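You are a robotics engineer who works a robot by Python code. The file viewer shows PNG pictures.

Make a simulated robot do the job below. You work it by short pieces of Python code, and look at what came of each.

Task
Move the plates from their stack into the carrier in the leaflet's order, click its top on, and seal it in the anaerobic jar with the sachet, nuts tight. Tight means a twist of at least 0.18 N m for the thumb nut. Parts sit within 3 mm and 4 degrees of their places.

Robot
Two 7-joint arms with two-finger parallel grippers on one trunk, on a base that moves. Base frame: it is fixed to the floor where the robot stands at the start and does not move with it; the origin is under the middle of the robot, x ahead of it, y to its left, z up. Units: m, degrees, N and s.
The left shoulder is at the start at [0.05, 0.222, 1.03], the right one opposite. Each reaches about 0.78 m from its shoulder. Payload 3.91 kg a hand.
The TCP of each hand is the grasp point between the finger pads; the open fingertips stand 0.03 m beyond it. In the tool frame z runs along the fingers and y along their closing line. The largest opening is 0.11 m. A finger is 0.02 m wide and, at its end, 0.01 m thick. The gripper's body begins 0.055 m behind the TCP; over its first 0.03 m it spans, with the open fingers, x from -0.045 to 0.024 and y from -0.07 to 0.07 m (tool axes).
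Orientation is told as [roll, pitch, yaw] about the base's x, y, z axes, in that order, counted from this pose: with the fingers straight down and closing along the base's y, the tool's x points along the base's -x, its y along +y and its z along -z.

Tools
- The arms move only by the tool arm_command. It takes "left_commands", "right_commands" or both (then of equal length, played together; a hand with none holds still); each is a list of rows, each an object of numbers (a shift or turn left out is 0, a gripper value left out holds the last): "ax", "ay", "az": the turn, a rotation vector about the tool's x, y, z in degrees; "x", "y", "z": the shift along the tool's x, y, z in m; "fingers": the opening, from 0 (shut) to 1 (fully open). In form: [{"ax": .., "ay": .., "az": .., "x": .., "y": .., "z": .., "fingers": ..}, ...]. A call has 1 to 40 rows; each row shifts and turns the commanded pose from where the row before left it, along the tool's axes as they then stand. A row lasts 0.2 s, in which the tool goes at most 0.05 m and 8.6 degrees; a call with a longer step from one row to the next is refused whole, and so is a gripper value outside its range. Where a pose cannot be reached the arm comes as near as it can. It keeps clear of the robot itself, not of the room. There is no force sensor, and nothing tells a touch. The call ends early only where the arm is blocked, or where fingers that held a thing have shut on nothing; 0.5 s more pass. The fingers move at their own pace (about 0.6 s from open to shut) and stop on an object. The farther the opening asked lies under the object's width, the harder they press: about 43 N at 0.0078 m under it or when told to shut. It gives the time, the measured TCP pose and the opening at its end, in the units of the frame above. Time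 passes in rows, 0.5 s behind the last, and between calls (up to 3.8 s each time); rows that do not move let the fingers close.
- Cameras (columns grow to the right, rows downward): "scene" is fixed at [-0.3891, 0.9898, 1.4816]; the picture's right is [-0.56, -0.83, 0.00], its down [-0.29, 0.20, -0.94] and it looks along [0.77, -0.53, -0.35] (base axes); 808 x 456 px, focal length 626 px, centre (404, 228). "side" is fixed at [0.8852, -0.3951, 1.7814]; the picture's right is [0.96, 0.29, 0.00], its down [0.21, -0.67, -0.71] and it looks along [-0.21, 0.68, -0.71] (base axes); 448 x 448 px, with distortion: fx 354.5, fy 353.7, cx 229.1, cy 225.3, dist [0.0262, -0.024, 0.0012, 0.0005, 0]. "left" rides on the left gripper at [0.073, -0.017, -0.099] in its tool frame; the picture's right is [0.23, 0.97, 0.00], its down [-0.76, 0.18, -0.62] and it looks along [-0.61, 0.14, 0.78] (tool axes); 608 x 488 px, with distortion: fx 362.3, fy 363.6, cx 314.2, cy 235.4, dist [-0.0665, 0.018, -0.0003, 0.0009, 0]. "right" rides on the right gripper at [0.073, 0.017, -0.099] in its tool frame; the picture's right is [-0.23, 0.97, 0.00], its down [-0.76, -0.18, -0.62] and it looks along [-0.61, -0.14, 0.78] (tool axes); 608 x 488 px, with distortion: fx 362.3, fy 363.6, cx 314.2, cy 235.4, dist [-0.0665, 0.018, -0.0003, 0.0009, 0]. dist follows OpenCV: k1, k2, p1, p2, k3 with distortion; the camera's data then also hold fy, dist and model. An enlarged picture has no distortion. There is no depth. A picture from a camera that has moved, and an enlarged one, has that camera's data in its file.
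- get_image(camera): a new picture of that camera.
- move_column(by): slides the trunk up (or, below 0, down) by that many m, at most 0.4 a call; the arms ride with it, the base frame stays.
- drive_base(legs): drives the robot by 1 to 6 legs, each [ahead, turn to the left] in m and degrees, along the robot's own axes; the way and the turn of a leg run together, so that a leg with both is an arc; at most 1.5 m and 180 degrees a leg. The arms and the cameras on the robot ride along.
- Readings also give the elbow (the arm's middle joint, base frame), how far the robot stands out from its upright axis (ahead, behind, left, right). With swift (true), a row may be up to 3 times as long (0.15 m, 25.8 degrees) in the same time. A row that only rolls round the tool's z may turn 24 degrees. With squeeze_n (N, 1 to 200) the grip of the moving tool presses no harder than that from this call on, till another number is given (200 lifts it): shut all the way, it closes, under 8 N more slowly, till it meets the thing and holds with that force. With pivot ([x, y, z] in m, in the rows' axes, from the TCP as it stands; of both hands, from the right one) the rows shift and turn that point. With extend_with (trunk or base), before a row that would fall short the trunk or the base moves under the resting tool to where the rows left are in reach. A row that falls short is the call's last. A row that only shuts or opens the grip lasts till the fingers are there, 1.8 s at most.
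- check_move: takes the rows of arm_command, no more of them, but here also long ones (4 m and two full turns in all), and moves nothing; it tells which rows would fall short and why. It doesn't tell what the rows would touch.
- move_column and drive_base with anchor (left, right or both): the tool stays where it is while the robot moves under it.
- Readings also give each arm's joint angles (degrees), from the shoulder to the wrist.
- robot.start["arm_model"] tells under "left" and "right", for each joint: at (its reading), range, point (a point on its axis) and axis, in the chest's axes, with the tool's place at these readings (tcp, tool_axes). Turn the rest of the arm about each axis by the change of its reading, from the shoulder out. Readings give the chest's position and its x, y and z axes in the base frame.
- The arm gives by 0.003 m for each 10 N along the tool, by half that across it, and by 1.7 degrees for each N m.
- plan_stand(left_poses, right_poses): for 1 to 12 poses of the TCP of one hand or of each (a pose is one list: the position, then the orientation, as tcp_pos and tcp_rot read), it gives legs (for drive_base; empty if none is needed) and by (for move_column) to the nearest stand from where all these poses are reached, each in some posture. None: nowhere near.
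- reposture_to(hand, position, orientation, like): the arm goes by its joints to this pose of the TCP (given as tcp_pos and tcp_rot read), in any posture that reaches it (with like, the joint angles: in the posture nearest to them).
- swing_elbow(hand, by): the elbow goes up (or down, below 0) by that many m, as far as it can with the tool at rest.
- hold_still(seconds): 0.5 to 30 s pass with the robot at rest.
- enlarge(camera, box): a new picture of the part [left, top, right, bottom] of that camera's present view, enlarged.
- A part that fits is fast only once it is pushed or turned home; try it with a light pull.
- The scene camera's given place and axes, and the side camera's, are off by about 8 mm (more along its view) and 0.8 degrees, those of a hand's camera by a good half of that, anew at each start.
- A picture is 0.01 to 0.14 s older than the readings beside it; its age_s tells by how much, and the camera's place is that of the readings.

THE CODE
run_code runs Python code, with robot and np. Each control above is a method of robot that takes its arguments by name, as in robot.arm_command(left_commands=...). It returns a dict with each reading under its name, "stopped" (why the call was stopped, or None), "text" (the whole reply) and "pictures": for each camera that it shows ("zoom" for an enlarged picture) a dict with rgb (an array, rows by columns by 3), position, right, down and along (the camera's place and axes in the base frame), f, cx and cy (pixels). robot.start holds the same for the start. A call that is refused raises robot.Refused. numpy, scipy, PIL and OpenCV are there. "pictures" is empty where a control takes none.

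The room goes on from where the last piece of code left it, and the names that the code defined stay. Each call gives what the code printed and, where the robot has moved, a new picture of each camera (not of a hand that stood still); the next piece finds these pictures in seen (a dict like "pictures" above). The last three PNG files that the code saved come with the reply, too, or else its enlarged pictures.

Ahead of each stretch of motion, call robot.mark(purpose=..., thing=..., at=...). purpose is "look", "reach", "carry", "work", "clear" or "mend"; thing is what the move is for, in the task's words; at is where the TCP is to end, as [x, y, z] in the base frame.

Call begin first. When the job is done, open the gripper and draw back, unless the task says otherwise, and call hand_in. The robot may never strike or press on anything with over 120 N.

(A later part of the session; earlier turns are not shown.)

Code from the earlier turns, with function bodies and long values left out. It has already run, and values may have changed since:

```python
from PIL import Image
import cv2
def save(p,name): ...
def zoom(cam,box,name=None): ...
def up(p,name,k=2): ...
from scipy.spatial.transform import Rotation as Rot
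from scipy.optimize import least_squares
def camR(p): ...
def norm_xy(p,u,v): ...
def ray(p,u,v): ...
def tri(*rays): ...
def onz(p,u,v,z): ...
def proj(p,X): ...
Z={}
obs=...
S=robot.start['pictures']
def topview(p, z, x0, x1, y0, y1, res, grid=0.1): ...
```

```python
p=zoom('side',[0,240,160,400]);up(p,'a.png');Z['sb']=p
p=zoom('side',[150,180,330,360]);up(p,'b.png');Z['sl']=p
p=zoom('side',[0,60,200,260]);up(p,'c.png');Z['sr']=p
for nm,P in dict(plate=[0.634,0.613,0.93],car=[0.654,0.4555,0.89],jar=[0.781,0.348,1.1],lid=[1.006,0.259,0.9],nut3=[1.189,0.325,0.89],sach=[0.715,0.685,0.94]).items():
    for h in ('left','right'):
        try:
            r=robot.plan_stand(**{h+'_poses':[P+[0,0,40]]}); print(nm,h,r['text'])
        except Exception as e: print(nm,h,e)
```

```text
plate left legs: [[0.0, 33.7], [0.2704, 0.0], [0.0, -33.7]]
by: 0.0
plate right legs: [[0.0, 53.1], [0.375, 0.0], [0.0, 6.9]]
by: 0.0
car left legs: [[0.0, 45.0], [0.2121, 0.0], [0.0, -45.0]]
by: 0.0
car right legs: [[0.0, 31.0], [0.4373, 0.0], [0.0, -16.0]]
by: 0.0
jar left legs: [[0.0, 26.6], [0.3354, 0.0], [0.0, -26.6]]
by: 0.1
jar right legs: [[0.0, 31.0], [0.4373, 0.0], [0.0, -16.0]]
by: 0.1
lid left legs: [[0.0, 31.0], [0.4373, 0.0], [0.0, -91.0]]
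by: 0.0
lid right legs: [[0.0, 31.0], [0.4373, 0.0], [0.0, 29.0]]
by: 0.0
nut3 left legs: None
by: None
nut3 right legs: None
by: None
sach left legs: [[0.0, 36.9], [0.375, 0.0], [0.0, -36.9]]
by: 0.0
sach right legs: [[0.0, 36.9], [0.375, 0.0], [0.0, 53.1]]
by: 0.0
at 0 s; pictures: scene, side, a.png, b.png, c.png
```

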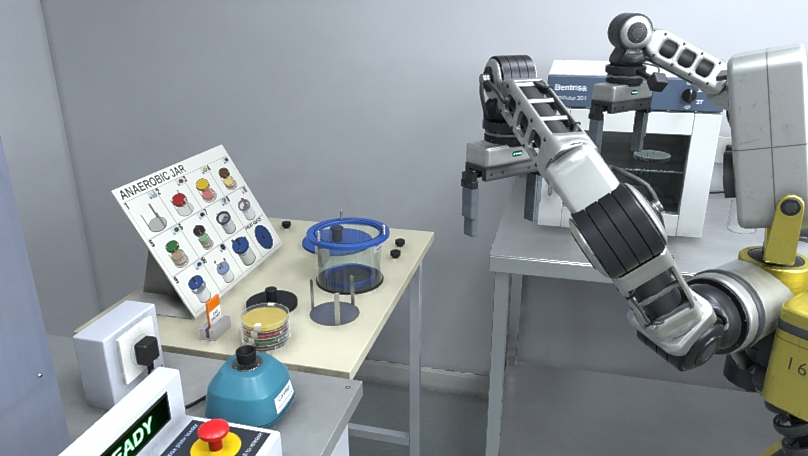

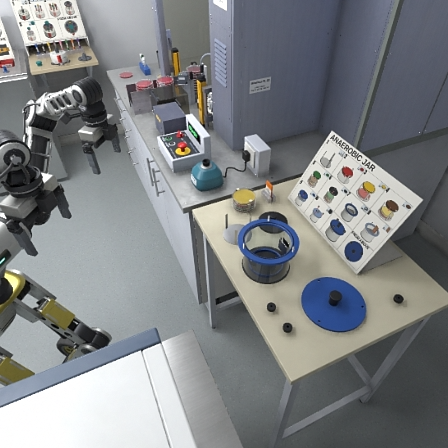

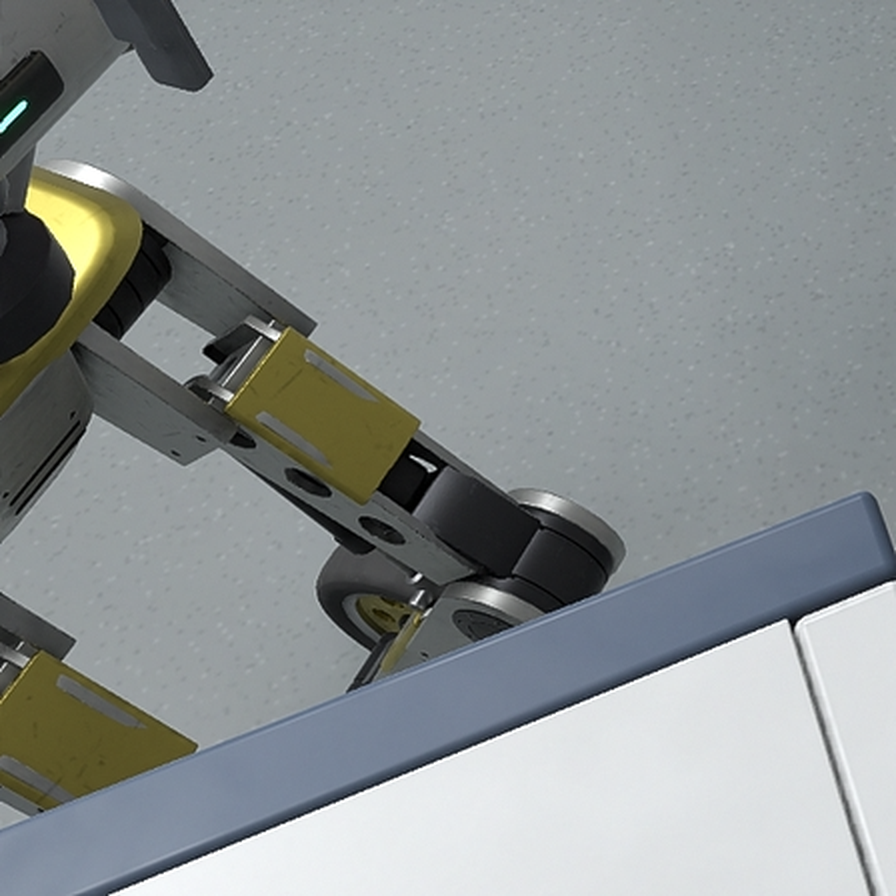

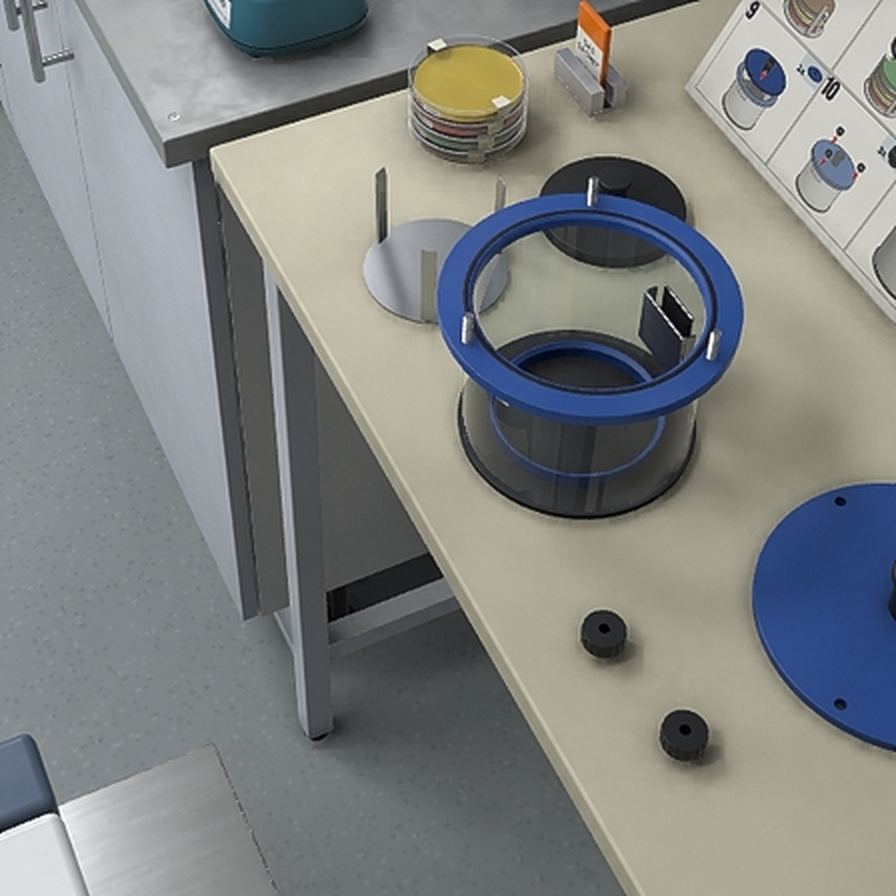

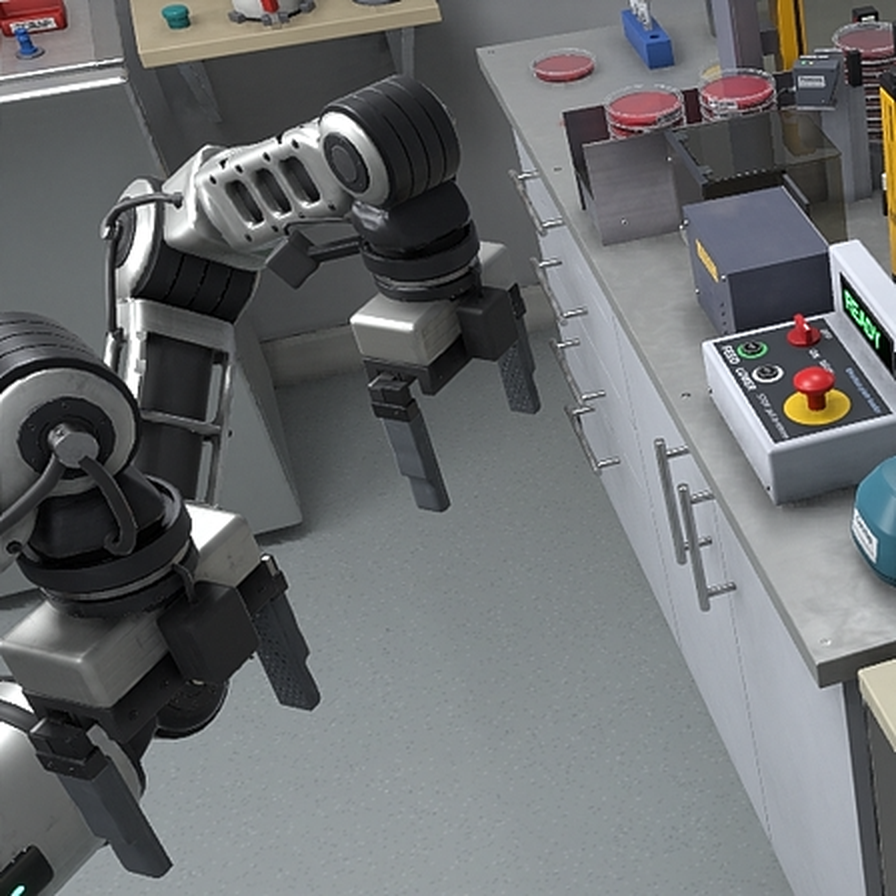

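```python
TH=np.radians(41.7); Aa=np.array([np.cos(TH),np.sin(TH)]);Bb=np.array([-np.sin(TH),np.cos(TH)])
def ab(P): P=np.asarray(P); return np.r_[P[:2]@Aa,P[:2]@Bb,P[2:]]
def xy(a,b): return a*Aa+b*Bb
X,e=tri(ray(S['scene'],491,255),ray(Z['sl'],212/2,745/2),ray(S['right'],368,249));print('bench corner',X,e,ab(X))
X,e=tri(ray(S['scene'],549,75),ray(Z['sb'],868/2,493/2));print('incub top corner',X,e,ab(X))
X=onz(Z['sl'],318/2,738/2,0);print('table leg',X,ab(X), onz(S['left'],346,76,0))
X,e=tri(ray(S['scene'],362,381),ray(Z['sl'],165/2,138/2),ray(S['left'],406,178));print('counter corner',X,e,ab(X))
print('knee',[onz(Z['sb'],560/2,560/2,z) for z in (0.3,0.35,0.4,0.45)])
print('wheel',[onz(Z['sb'],385/2,600/2,z) for z in (0.08,0.1)])
X,e=tri(ray(S['scene'],246,351),ray(S['side'],207,161),ray(S['left'],541,285));print('vortex top',X,e,ab(X))
for n,(u1,v1,u2,v2) in dict(leafTL=(111,191,333,131),leafTR=(222,145,421,198),leafBR=(283,244,357,275),leafBL=(195,320,289,196)).items():
    X,e=tri(ray(S['scene'],u1,v1),ray(S['side'],u2,v2));print(n,X,e,ab(X))
AM=robot.start['arm_model']
def fk(h,q,pts=False):
    m=AM[h]; R=np.eye(3); t=np.zeros(3); out=[];axs=[]
    for i in range(7):
        p=np.array(m['point'][i]);a=np.array(m['axis'][i]);a=a/np.linalg.norm(a)
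        out.append(R@p+t);axs.append(R@a)
        th=np.radians(q[i]-m['at'][i]);K=np.array([[0,-a[2],a[1]],[a[2],0,-a[0]],[-a[1],a[0],0]])
        Ri=np.eye(3)+np.sin(th)*K+(1-np.cos(th))*K@K
        t=R@(p-Ri@p)+t; R=R@Ri
    P=R@np.array(m['tcp'])+t; Rt=R@np.array(m['tool_axes']).T
    return (P,Rt,np.array(out),np.array(axs)) if pts else (P,Rt)
for h in AM:
    P,Rt,o,a=fk(h,np.zeros(7),True); print(h,P,Rt,o,a,sep='\n')
for rot in ([0,0,0],[0,-10,10],[0,-20,10],[0,-30,10],[0,-40,10],[0,0,90],[0,0,-90]):
    for h in ('left','right'):
        r=robot.plan_stand(**{h+'_poses':[[1.189,0.325,0.89]+rot]}); print(rot,h,r['legs'],r['by'])
```

```text
bench corner [0.6446 0.0396 0.8973] [0.0064, 0.0024, 0.0052] [ 0.5076 -0.3993  0.8973]
incub top corner [ 0.6991 -0.1738  1.2995] [0.0032, 0.0032] [ 0.4064 -0.5948  1.2995]
table leg [0.5144 0.5227 0.    ] [0.7318 0.0481 0.    ] [0.4972 0.5365 0.    ]
counter corner [0.4083 0.5327 0.8557] [0.0039, 0.0036, 0.0063] [0.6593 0.1261 0.8557]
knee [array([0.1114, 0.1664, 0.3   ]), array([0.1375, 0.1475, 0.35  ]), array([0.1636, 0.1285, 0.4   ]), array([0.1898, 0.1096, 0.45  ])]
wheel [array([-0.1334,  0.1694,  0.08  ]), array([-0.1214,  0.1628,  0.1   ])]
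vortex top [0.4513 0.7155 0.9629] [0.0018, 0.001, 0.0026] [0.813  0.234  0.9629]
leafTL [0.9042 0.803  1.123 ] [0.0013, 0.0013] [ 1.2093 -0.0019  1.123 ]
leafTR [1.1731 0.4906 1.1265] [0.0049, 0.0049] [ 1.2022 -0.414   1.1265]
leafBR [1.0699 0.3874 0.8634] [0.0033, 0.0033] [ 1.0566 -0.4225  0.8634]
leafBL [0.7909 0.7078 0.8633] [0.0063, 0.0063] [1.0614 0.0023 0.8633]
left
[ 0.0501  0.2222 -0.7756]
[[-1.      0.0001  0.0001]
 [ 0.0001  1.     -0.0001]
 [-0.0001 -0.     -1.    ]]
[[ 0.05    0.1578  0.    ]
 [ 0.05    0.2222  0.    ]
 [ 0.05    0.2221 -0.0893]
 [ 0.07    0.2222 -0.2977]
 [ 0.0501  0.2222 -0.3898]
 [ 0.0501  0.2222 -0.5856]
 [ 0.0502  0.2222 -0.6406]]
[[ 0.     -1.      0.    ]
 [ 1.      0.     -0.    ]
 [-0.      0.      1.    ]
 [ 0.     -1.      0.    ]
 [-0.0001  0.      1.    ]
 [-0.0001 -1.      0.    ]
 [-0.0001  0.0001  1.    ]]
right
[ 0.05   -0.2221 -0.7756]
[[-1.      0.0001 -0.    ]
 [ 0.0001  1.     -0.0001]
 [ 0.      0.     -1.    ]]
[[ 0.05   -0.1578  0.    ]
 [ 0.05   -0.2222  0.    ]
 [ 0.05   -0.2223 -0.0892]
 [ 0.0701 -0.2222 -0.2976]
 [ 0.0501 -0.2222 -0.3898]
 [ 0.0501 -0.2222 -0.5856]
 [ 0.05   -0.2222 -0.6406]]
[[ 0.     -1.      0.    ]
 [-1.      0.     -0.0001]
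 [ 0.0001  0.0001 -1.    ]
 [ 0.0001 -1.     -0.0002]
 [ 0.0001  0.0001 -1.    ]
 [-0.     -1.      0.    ]
 [-0.     -0.0001 -1.    ]]
[0, 0, 0] left None None
[0, 0, 0] right None None
[0, -10, 10] left None None
[0, -10, 10] right None None
[0, -20, 10] left [[0.0, 31.0], [0.4373, 0.0], [0.0, -91.0]] 0.0
[0, -20, 10] right [[0.0, 31.0], [0.4373, 0.0], [0.0, 59.0]] 0.0
[0, -30, 10] left [[0.0, 31.0], [0.4373, 0.0], [0.0, -91.0]] 0.0
[0, -30, 10] right [[0.0, 31.0], [0.4373, 0.0], [0.0, 59.0]] 0.0
[0, -40, 10] left [[0.0, 31.0], [0.4373, 0.0], [0.0, -91.0]] 0.0
[0, -40, 10] right [[0.0, 31.0], [0.4373, 0.0], [0.0, 59.0]] 0.0
[0, 0, 90] left None None
[0, 0, 90] right None None
[0, 0, -90] left None None
[0, 0, -90] right None None
at 0 s; pictures: scene, side
```

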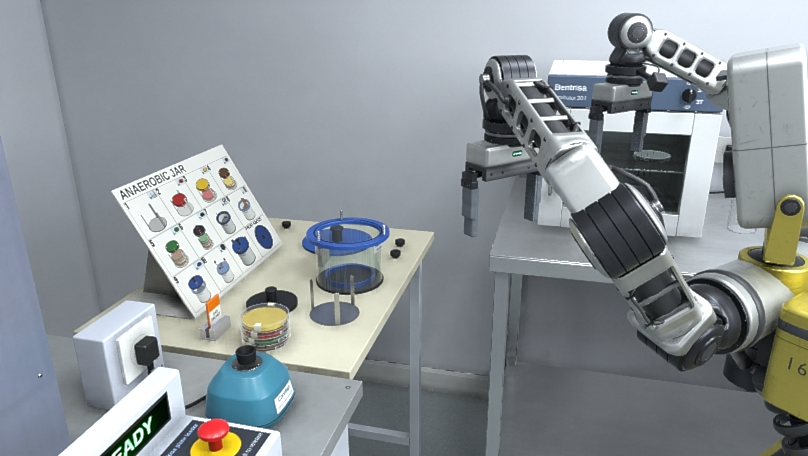

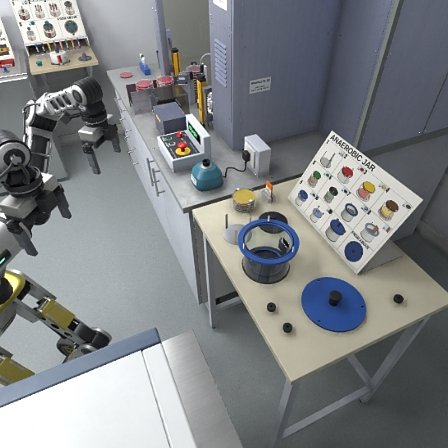

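```python
R0=np.diag([-1.,1,-1])
def rpy2R(r): return Rot.from_euler('xyz',r,degrees=True).as_matrix()@R0
def R2rpy(R): return Rot.from_matrix(R@R0.T).as_euler('xyz',degrees=True)
def pose(st,h): return np.array(st[h+'_tcp_pos'],float),rpy2R(st[h+'_tcp_rot'])
def draw(p,pts,im=None,k=1,col=(255,0,0),line=False,r=2):
    if im is None: im=cv2.resize(p['rgb'],None,fx=k,fy=k,interpolation=cv2.INTER_CUBIC)
    uv=(proj(p,pts))*k-0.5
    if line: cv2.polylines(im,[np.round(uv*16).astype(np.int32)],False,col,1,cv2.LINE_AA,4)
    else:
        for u,v in uv:
            if abs(u)<1e4 and abs(v)<1e4: cv2.circle(im,(int(round(u*16)),int(round(v*16))),r*16,col,1,cv2.LINE_AA,4)
    return im
st=robot.start
ims=[]
for h,boxes in (('left',([80,125,230,305],[410,180,560,360])),('right',([70,180,220,360],[430,125,580,305]))):
    P,R=pose(st,h);o=st[h+'_opening']/2
    pts=np.array([[x,s*o,z] for x in (-.01,.01) for s in (-1,1) for z in (0.03,0,-0.03)])@R.T+P
    row=[]
    for i,b in enumerate(boxes):
        p=zoom(h,b);Z[h+'f%d'%i]=p; row.append(draw(p,pts,k=1.5)); print({a:b for a,b in p.items() if a!='rgb'})
    Image.fromarray(np.hstack(row)).save(h+'.png')
r=robot.get_image(camera='left');print(r.keys(),r['text'])
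```

```text
{'position': array([0.1939, 0.3558, 1.2807]), 'right': array([-0.2274,  0.9738, -0.0003]), 'down': array([0.7605, 0.1777, 0.6246]), 'along': array([ 0.6083,  0.1418, -0.7809]), 'f': 952.1, 'cx': 733.1, 'cy': 298.4, 'age_s': 0.102}
{'position': array([0.1939, 0.3558, 1.2807]), 'right': array([-0.2274,  0.9738, -0.0003]), 'down': array([0.7605, 0.1777, 0.6246]), 'along': array([ 0.6083,  0.1418, -0.7809]), 'f': 951.7, 'cx': -156.1, 'cy': 148.9, 'age_s': 0.102}
{'position': array([0.2677, 0.0451, 1.3287]), 'right': array([0.2279, 0.9737, 0.002 ]), 'down': array([ 0.7609, -0.1793,  0.6236]), 'along': array([ 0.6076, -0.1406, -0.7818]), 'f': 949.4, 'cx': 760.1, 'cy': 148.8, 'age_s': 0.087}
{'position': array([0.2677, 0.0451, 1.3287]), 'right': array([0.2279, 0.9737, 0.002 ]), 'down': array([ 0.7609, -0.1793,  0.6236]), 'along': array([ 0.6076, -0.1406, -0.7818]), 'f': 949.0, 'cx': -209.1, 'cy': 298.3, 'age_s': 0.087}
dict_keys(['stopped', 'text', 'taken', 'pictures']) taken
at 0 s; pictures: left.png, right.png
```

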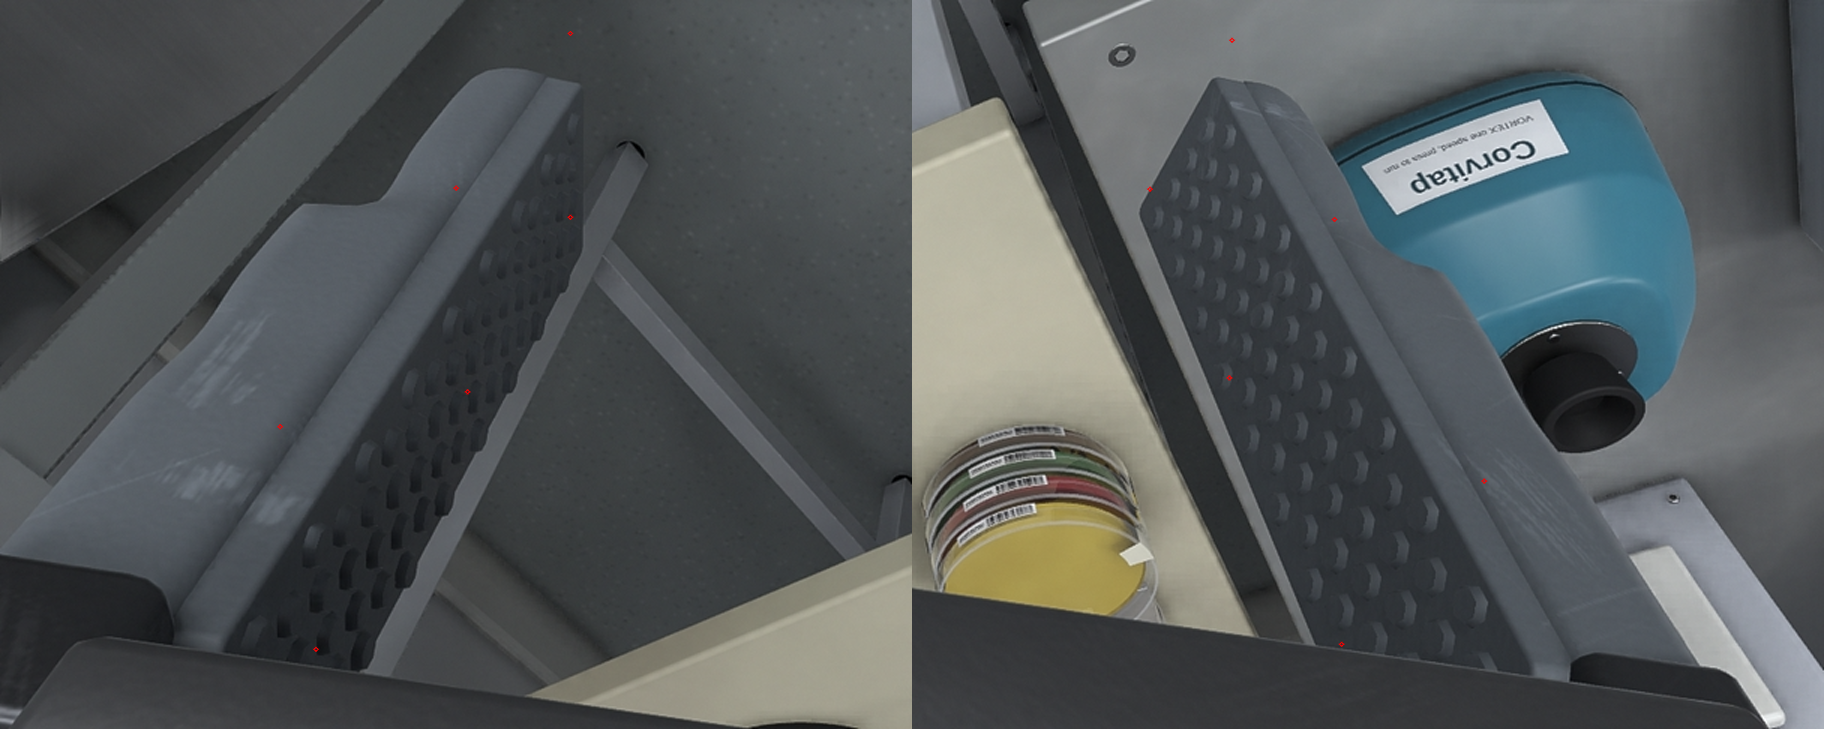

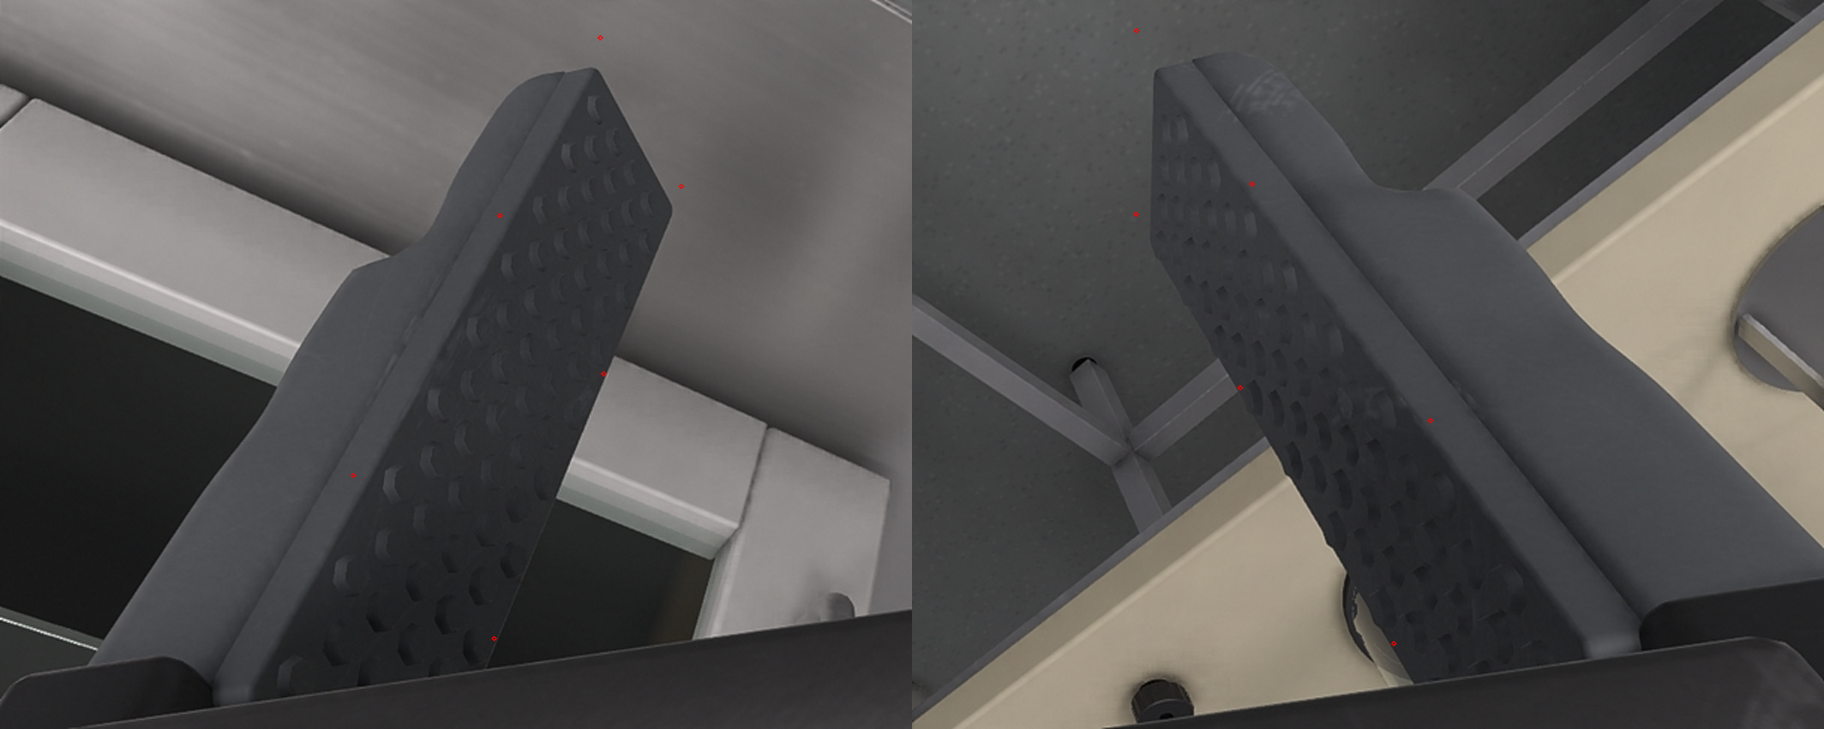

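```python
import pickle,time
SZ={'scene':(808,456),'side':(448,448),'left':(608,488),'right':(608,488)}
for k,p in Z.items():
    p['cam']='scene' if k.startswith('sc') else 'side' if k[0]=='s' else 'left' if k[0]=='l' else 'right'; p['t']=0.0
for k,p in S.items(): p['cam']=k;p['t']=0.0
ST={0.0:{k:v for k,v in st.items() if k!='pictures'}}
def snap(cam,name=None):
    p=robot.get_image(camera=cam)['pictures'][cam]; p['cam']=cam;p['t']=st['t']
    if name: Z[name]=p
    return p
def zat(cam,X,mag=6,name=None,full=None):
    if full is None: full=S[cam] if cam in('scene','side') else snap(cam)
    u,v=proj(full,np.array(X,float))[0];W,H=SZ[cam];w,h=W/mag,H/mag
    l=min(max(u-w/2,0),W-w);t=min(max(v-h/2,0),H-h)
    p=zoom(cam,[int(round(l)),int(round(t)),int(round(l+w)),int(round(t+h))]);p['cam']=cam;p['t']=st['t']
    if name: Z[name]=p
    return p
LOC=dict(stack=[0.634,0.613,0.89],car=[0.654,0.4555,0.89],top=[0.763,0.548,0.875],jar=[0.781,0.348,0.97],jarb=[0.781,0.348,0.88],lid=[1.006,0.259,0.875],nut12=[0.86,0.16,0.87],nut3=[1.189,0.325,0.87],sach=[0.715,0.685,0.9],
 lh=np.array(st['left_tcp_pos']),rh=np.array(st['right_tcp_pos']))
for k,X in LOC.items():
    for c in ('scene','side'): zat(c,X,6,f'{c}0_{k}')
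def endpose(legs,s=(0,0,0)):
    x,y,h=s;h=np.radians(h)
    for d,t in legs:
        t=np.radians(t); c=d*np.sinc(t/2/np.pi); x+=c*np.cos(h+t/2);y+=c*np.sin(h+t/2);h+=t
    return np.array([x,y,np.degrees(h)])
sol=least_squares(lambda v:(endpose([[0.2,v[0]],[v[1],v[2]]])-[0.388,0.222,45])*[100,100,1],[30,0.3,15]);print(sol.x)
LEGS=[[0.2,float(sol.x[0])],[float(sol.x[1]),float(sol.x[2])]]
print(ab(endpose(LEGS[:1])),ab(endpose(LEGS)))
def fingerpts(h,s=None):
    s=s or st;P,R=pose(s,h);o=s[h+'_opening']/2
    return np.array([[x,sg*o,z] for x in (-.01,.01) for sg in (-1,1) for z in (0.03,0,-0.055)])@R.T+P
Image.fromarray(np.hstack([draw(Z['side0_lh'],fingerpts('left'),k=2),draw(Z['side0_rh'],fingerpts('right'),k=2)])).save('a.png')
Image.fromarray(np.hstack([draw(Z['scene0_lh'],fingerpts('left')),draw(Z['scene0_rh'],fingerpts('right'))])).save('b.png')
Image.fromarray(np.hstack([Z['scene0_nut12']['rgb'],Z['scene0_jar']['rgb']])).save('c.png')
```

```text
[33.9798  0.2589 11.0202]
[ 0.179  -0.0824 33.9798] [ 0.4374 -0.0924 45.    ]
at 0 s; pictures: a.png, b.png, c.png
```

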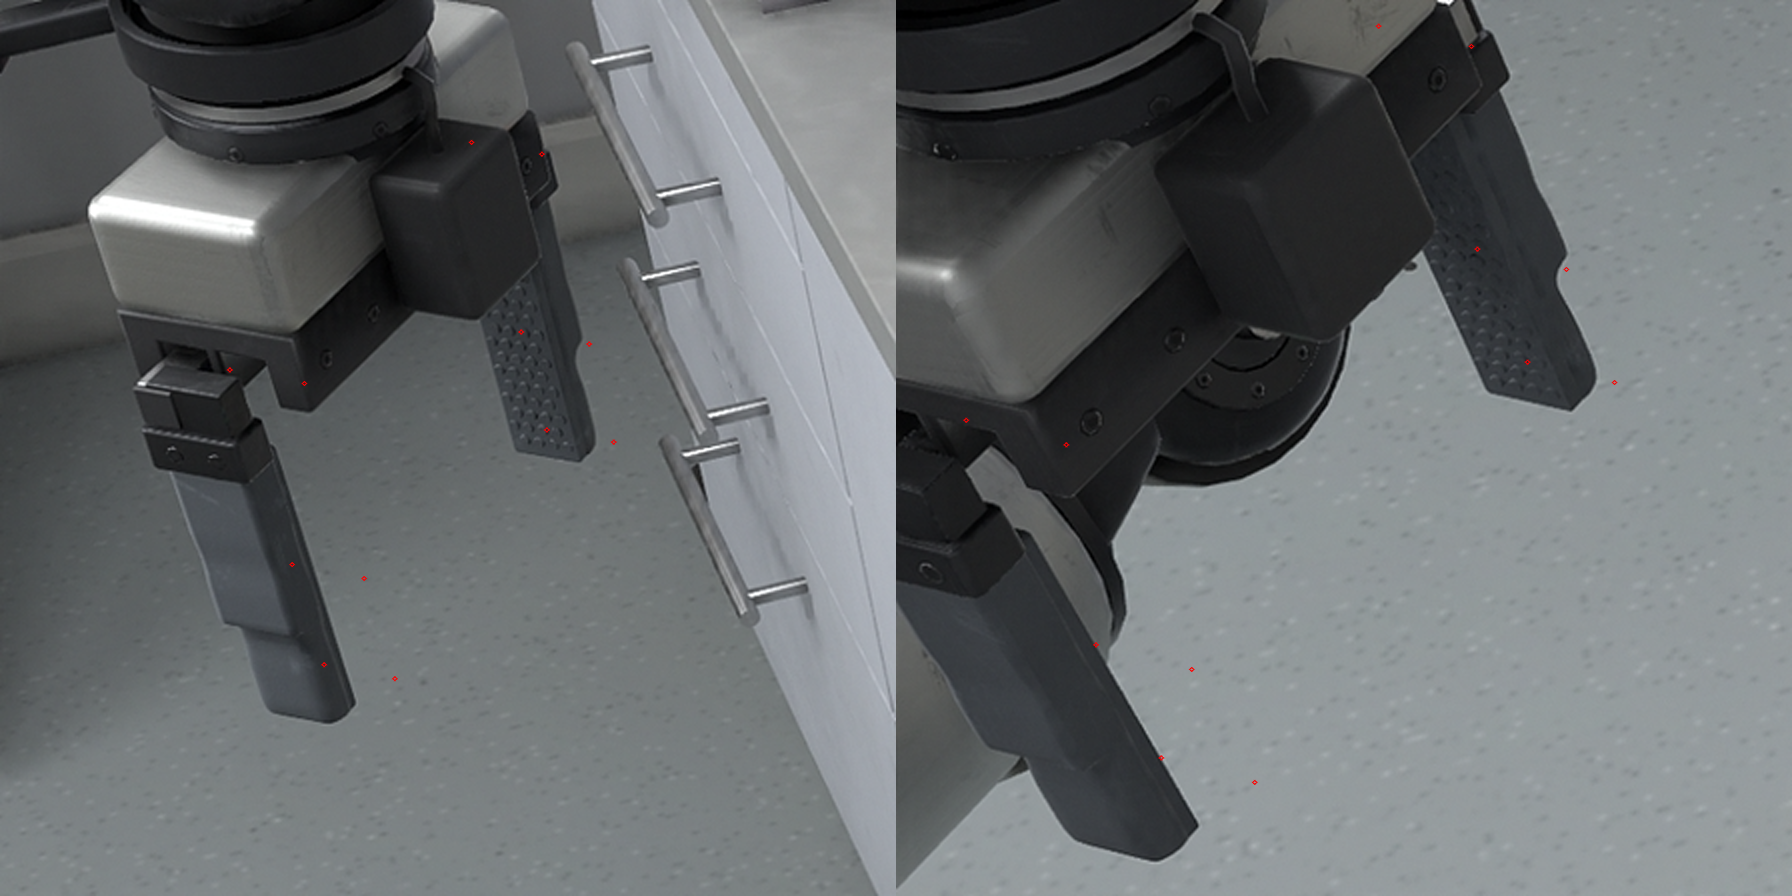

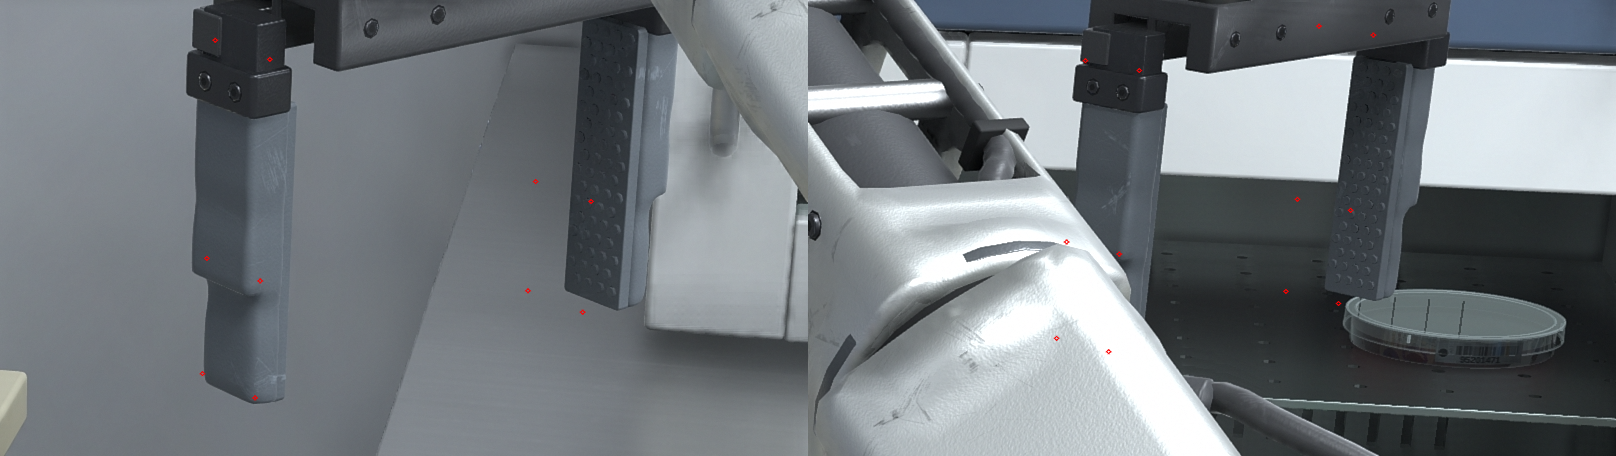

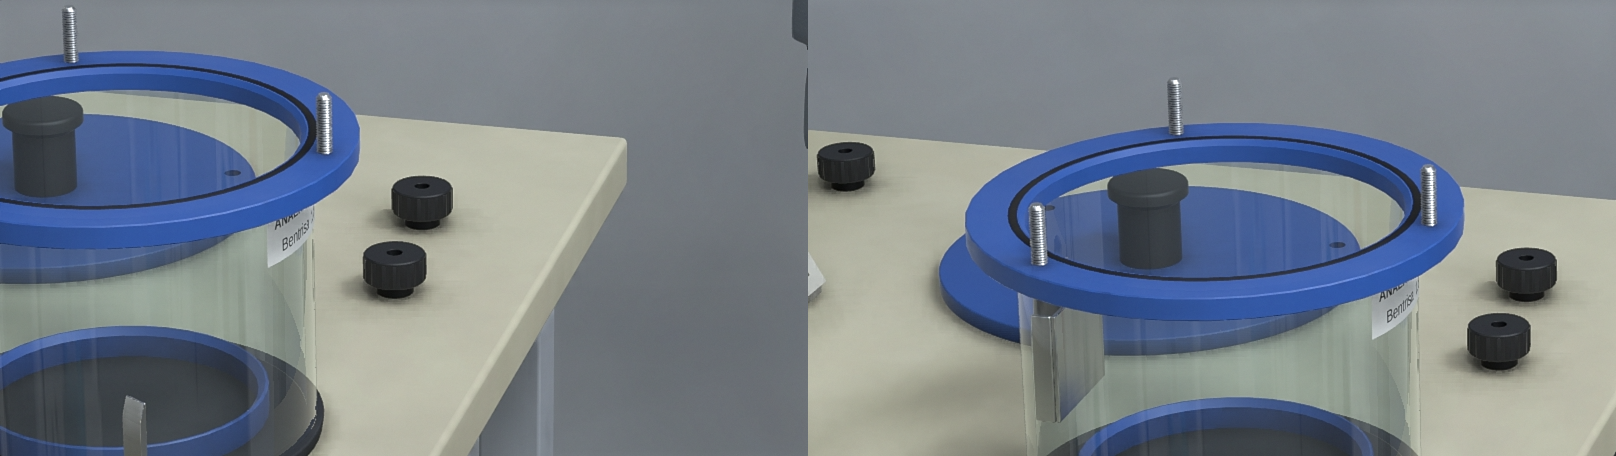

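```python
def upd(r):
    global st
    st={k:v for k,v in r.items() if k!='pictures'};ST[st['t']]=st
    for c,p in r.get('pictures',{}).items(): p['cam']=c;p['t']=st['t']
    return r
robot.mark(purpose='reach',thing='plate stack',at=[0.312,0.675,1.18])
r=upd(robot.move_column(by=0.18,anchor='both'));print(r['text'])
if not r['stopped']:
    snap('left','L1');snap('right','R1')
    r=upd(robot.drive_base(legs=LEGS));print(r['text'])
```

```text
t: 3.2
left_tcp_pos: [0.267, 0.373, 1.1826]
left_tcp_rot: [0.2, -0.1, 0.1]
left_opening: 0.11
left_joint angles: [29.6, 112.9, -5.7, 123.9, 121.1, -98.8, 29.2]
left_elbow: [0.0096, 0.5, 1.3166]
right_tcp_pos: [0.34, 0.0262, 1.2288]
right_tcp_rot: [0.0, 0.0, -0.1]
right_opening: 0.1097
right_joint angles: [142.2, 7.5, -109.0, 91.6, 141.9, -82.9, 71.5]
right_elbow: [0.2358, -0.2431, 1.4398]
trunk travel left (down, up): [-0.452, 0.031]
robot x, y, heading: [-0.0027, -0.0012, -0.2]
stands out: [0.385, 0.293, 0.569, 0.302]
chest position: [-0.001, -0.0005, 1.2087]
chest axes: [[1.0, 0.0, 0.0], [0.0, 1.0, 0.0], [0.0, 0.0, 1.0]]
t: 7.0
left_tcp_pos: [0.3195, 0.6755, 1.1831]
left_tcp_rot: [0.1, -0.1, 45.1]
left_opening: 0.11
left_joint angles: [29.4, 113.0, -5.4, 123.7, 121.1, -98.9, 29.2]
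left_elbow: [0.0497, 0.5836, 1.3161]
right_tcp_pos: [0.6157, 0.4811, 1.2307]
right_tcp_rot: [0.1, 0.0, 44.8]
right_opening: 0.1097
right_joint angles: [142.3, 7.5, -108.8, 91.4, 141.9, -83.1, 71.5]
right_elbow: [0.7317, 0.2191, 1.4411]
trunk travel left (down, up): [-0.45, 0.032]
robot x, y, heading: [0.3926, 0.2178, 44.7]
stands out: [0.386, 0.293, 0.569, 0.302]
chest position: [0.3937, 0.2217, 1.2084]
chest axes: [[0.7088, 0.7054, -0.0004], [-0.7054, 0.7088, 0.0], [0.0003, 0.0003, 1.0]]
at 7 s; pictures: scene, right, left, side
```

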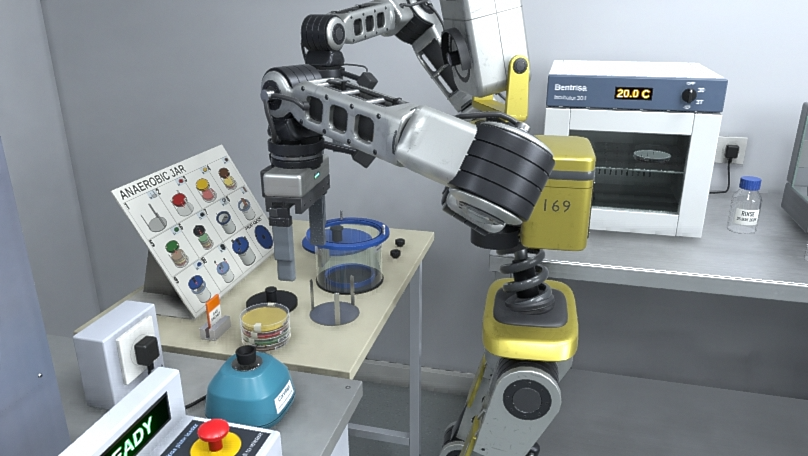

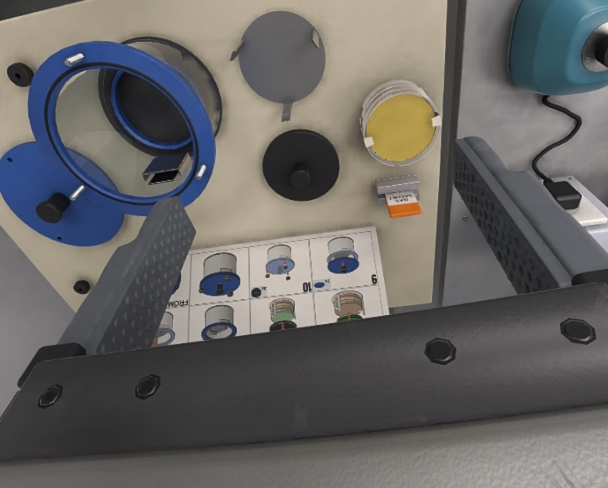

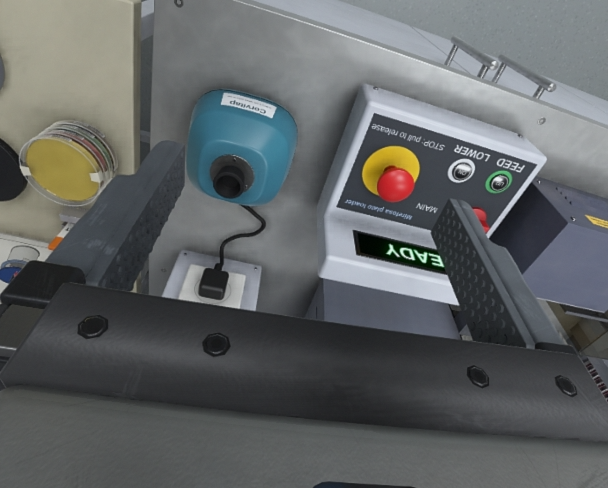

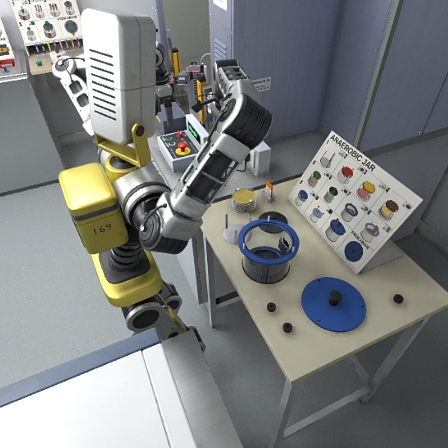

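```python
R2=snap('right','R2');L2=snap('left','L2')
zat('right',LOC['stack'],4,'R2_stack',R2);zat('right',LOC['car'],3.5,'R2_car',R2);zat('right',LOC['top'],5,'R2_top',R2);zat('right',LOC['sach'],6,'R2_sach',R2)
zat('right',[0.781,0.348,0.96],2.3,'R2_jar',R2);zat('right',LOC['lid'],3.5,'R2_lid',R2);zat('right',LOC['nut3'],6,'R2_nut3',R2);zat('right',[0.833,0.186,0.87],6,'R2_nut1',R2)
zat('right',list(xy(0.87,-0.26))+[0.94],6,'R2_pocket',R2)
zat('right',list(xy(1.09,-0.13))+[0.92],3,'R2_leaf',R2)
zat('left',LOC['stack'],4,'L2_stack',L2);zat('left',[0.4513,0.7155,0.93],3,'L2_vort',L2)
zat('scene',st['left_tcp_pos'],4,'scene2_lh')
def mosaic(names,fn,k=1,cols=3):
    ims=[cv2.resize(Z[n]['rgb'] if isinstance(n,str) else n,None,fx=k,fy=k,interpolation=cv2.INTER_CUBIC) for n in names]
    H=max(i.shape[0] for i in ims);W=max(i.shape[1] for i in ims);cols=min(cols,len(ims));rows=(len(ims)+cols-1)//cols
    M=np.zeros((H*rows,W*cols,3),np.uint8)
    for j,i in enumerate(ims): M[j//cols*H:j//cols*H+i.shape[0],j%cols*W:j%cols*W+i.shape[1]]=i
    Image.fromarray(M).save(fn)
mosaic(['R2_stack','R2_car','R2_top','R2_sach','R2_jar','R2_lid'],'a.png')
mosaic(['R2_pocket','R2_leaf','L2_stack','R2_nut1','R2_nut3','L2_vort'],'b.png')
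mosaic(['scene2_lh'],'c.png')
```

```text
at 7 s; pictures: a.png, b.png, c.png
```

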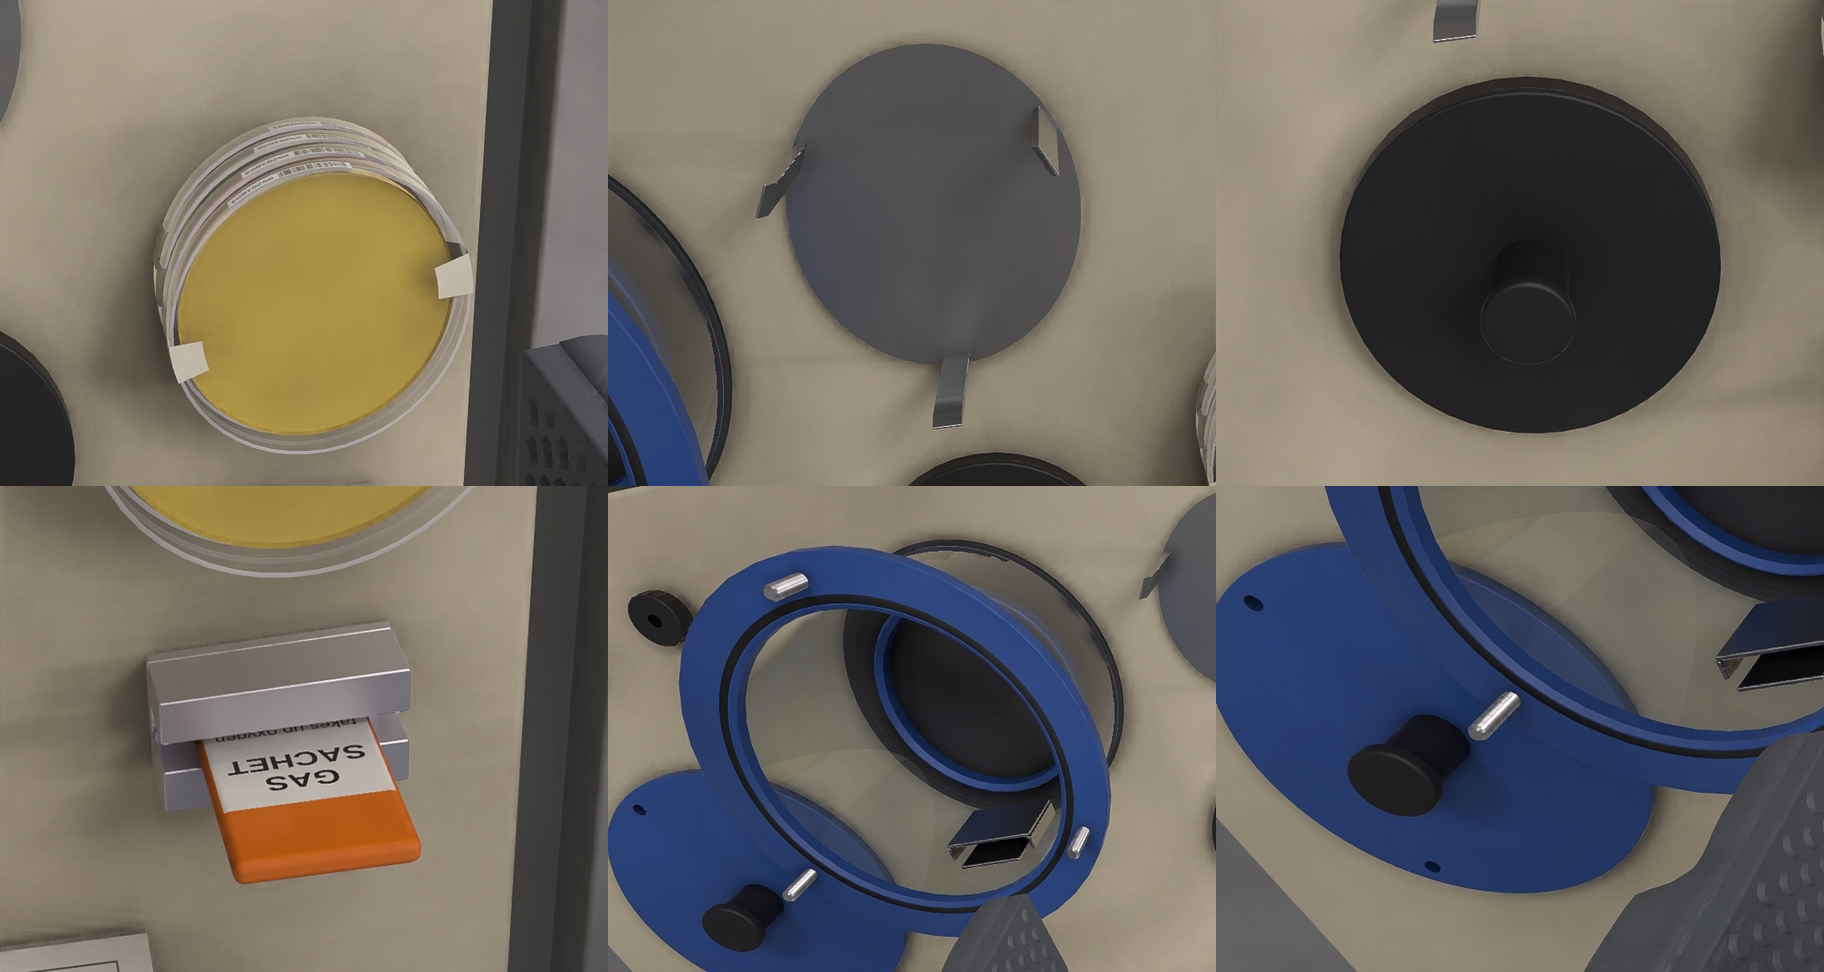

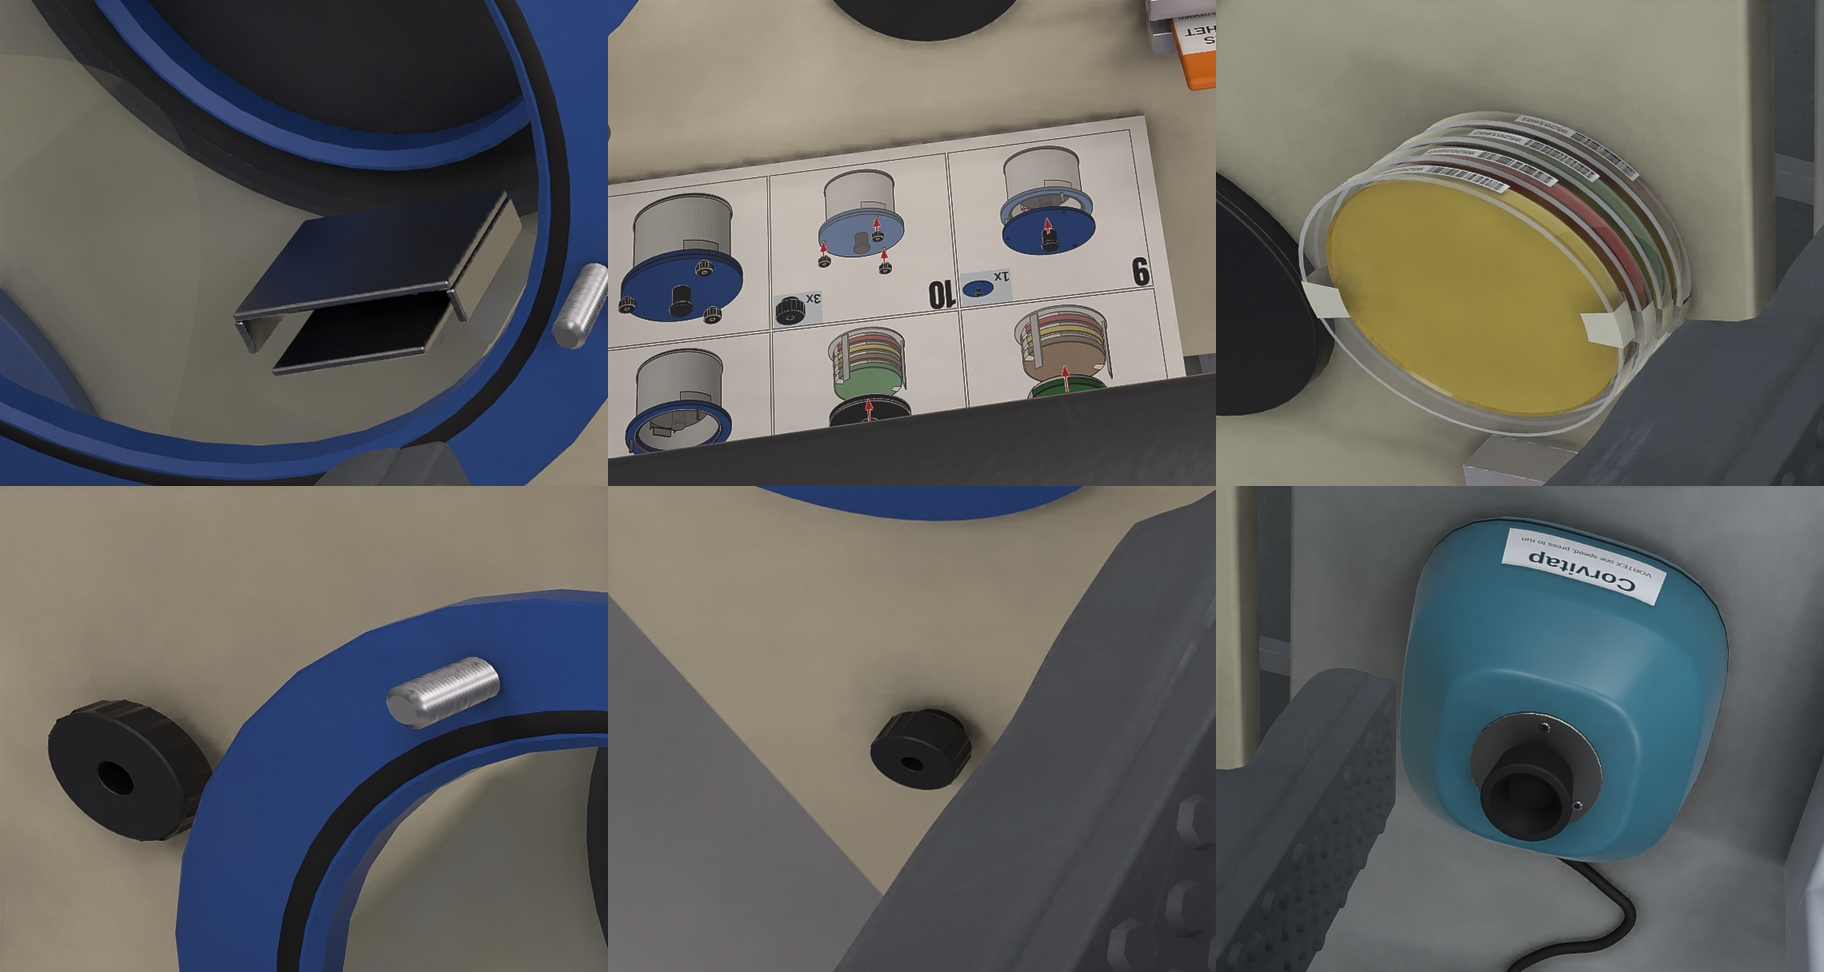

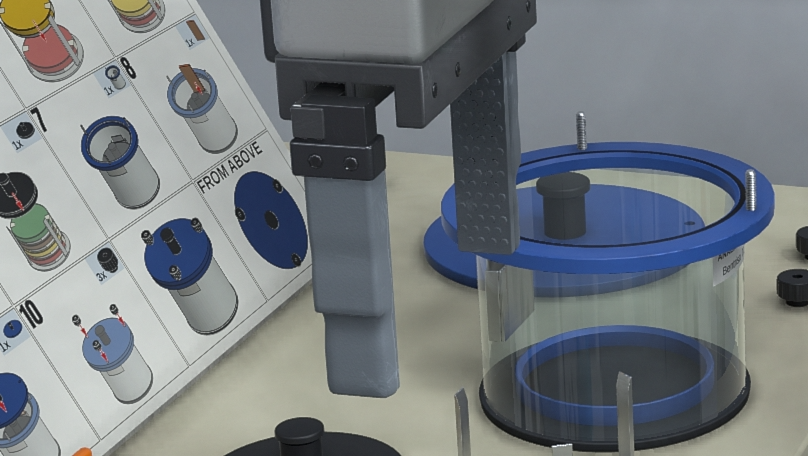

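```python
Z['L0']=S['left'];Z['R0']=S['right'];Z['SC']=S['scene'];Z['SI']=S['side']
for n in ('L0','L1','L2','R0','R1','R2'):
    p=Z[n];P,R=pose(ST[p['t']],p['cam']);print(n,R.T@(p['position']-P),Rot.from_matrix(R.T@camR(p)).as_rotvec(degrees=True))
mosaic(['scene0_stack','scene0_car','scene0_sach','scene0_jar'],'a.png',cols=2)
mosaic(['side0_stack','side0_jar'],'b.png',k=2)
mosaic(['side0_lid','side0_nut12'],'c.png',k=2)
```

```text
L0 [ 0.0729 -0.0183 -0.0983] [-32.4003 -26.0317  73.7706]
L1 [ 0.0735 -0.0164 -0.0985] [-32.4548 -25.88    73.7623]
L2 [ 0.0745 -0.0162 -0.0981] [-32.483  -25.8403  73.9089]
R0 [ 0.0728  0.0175 -0.0985] [-27.5169 -34.499   98.8183]
R1 [ 0.0731  0.0175 -0.1   ] [-27.3504 -34.5461  98.7405]
R2 [ 0.0712  0.0172 -0.0973] [-27.3955 -34.6199  98.6069]
at 7 s; pictures: a.png, b.png, c.png
```

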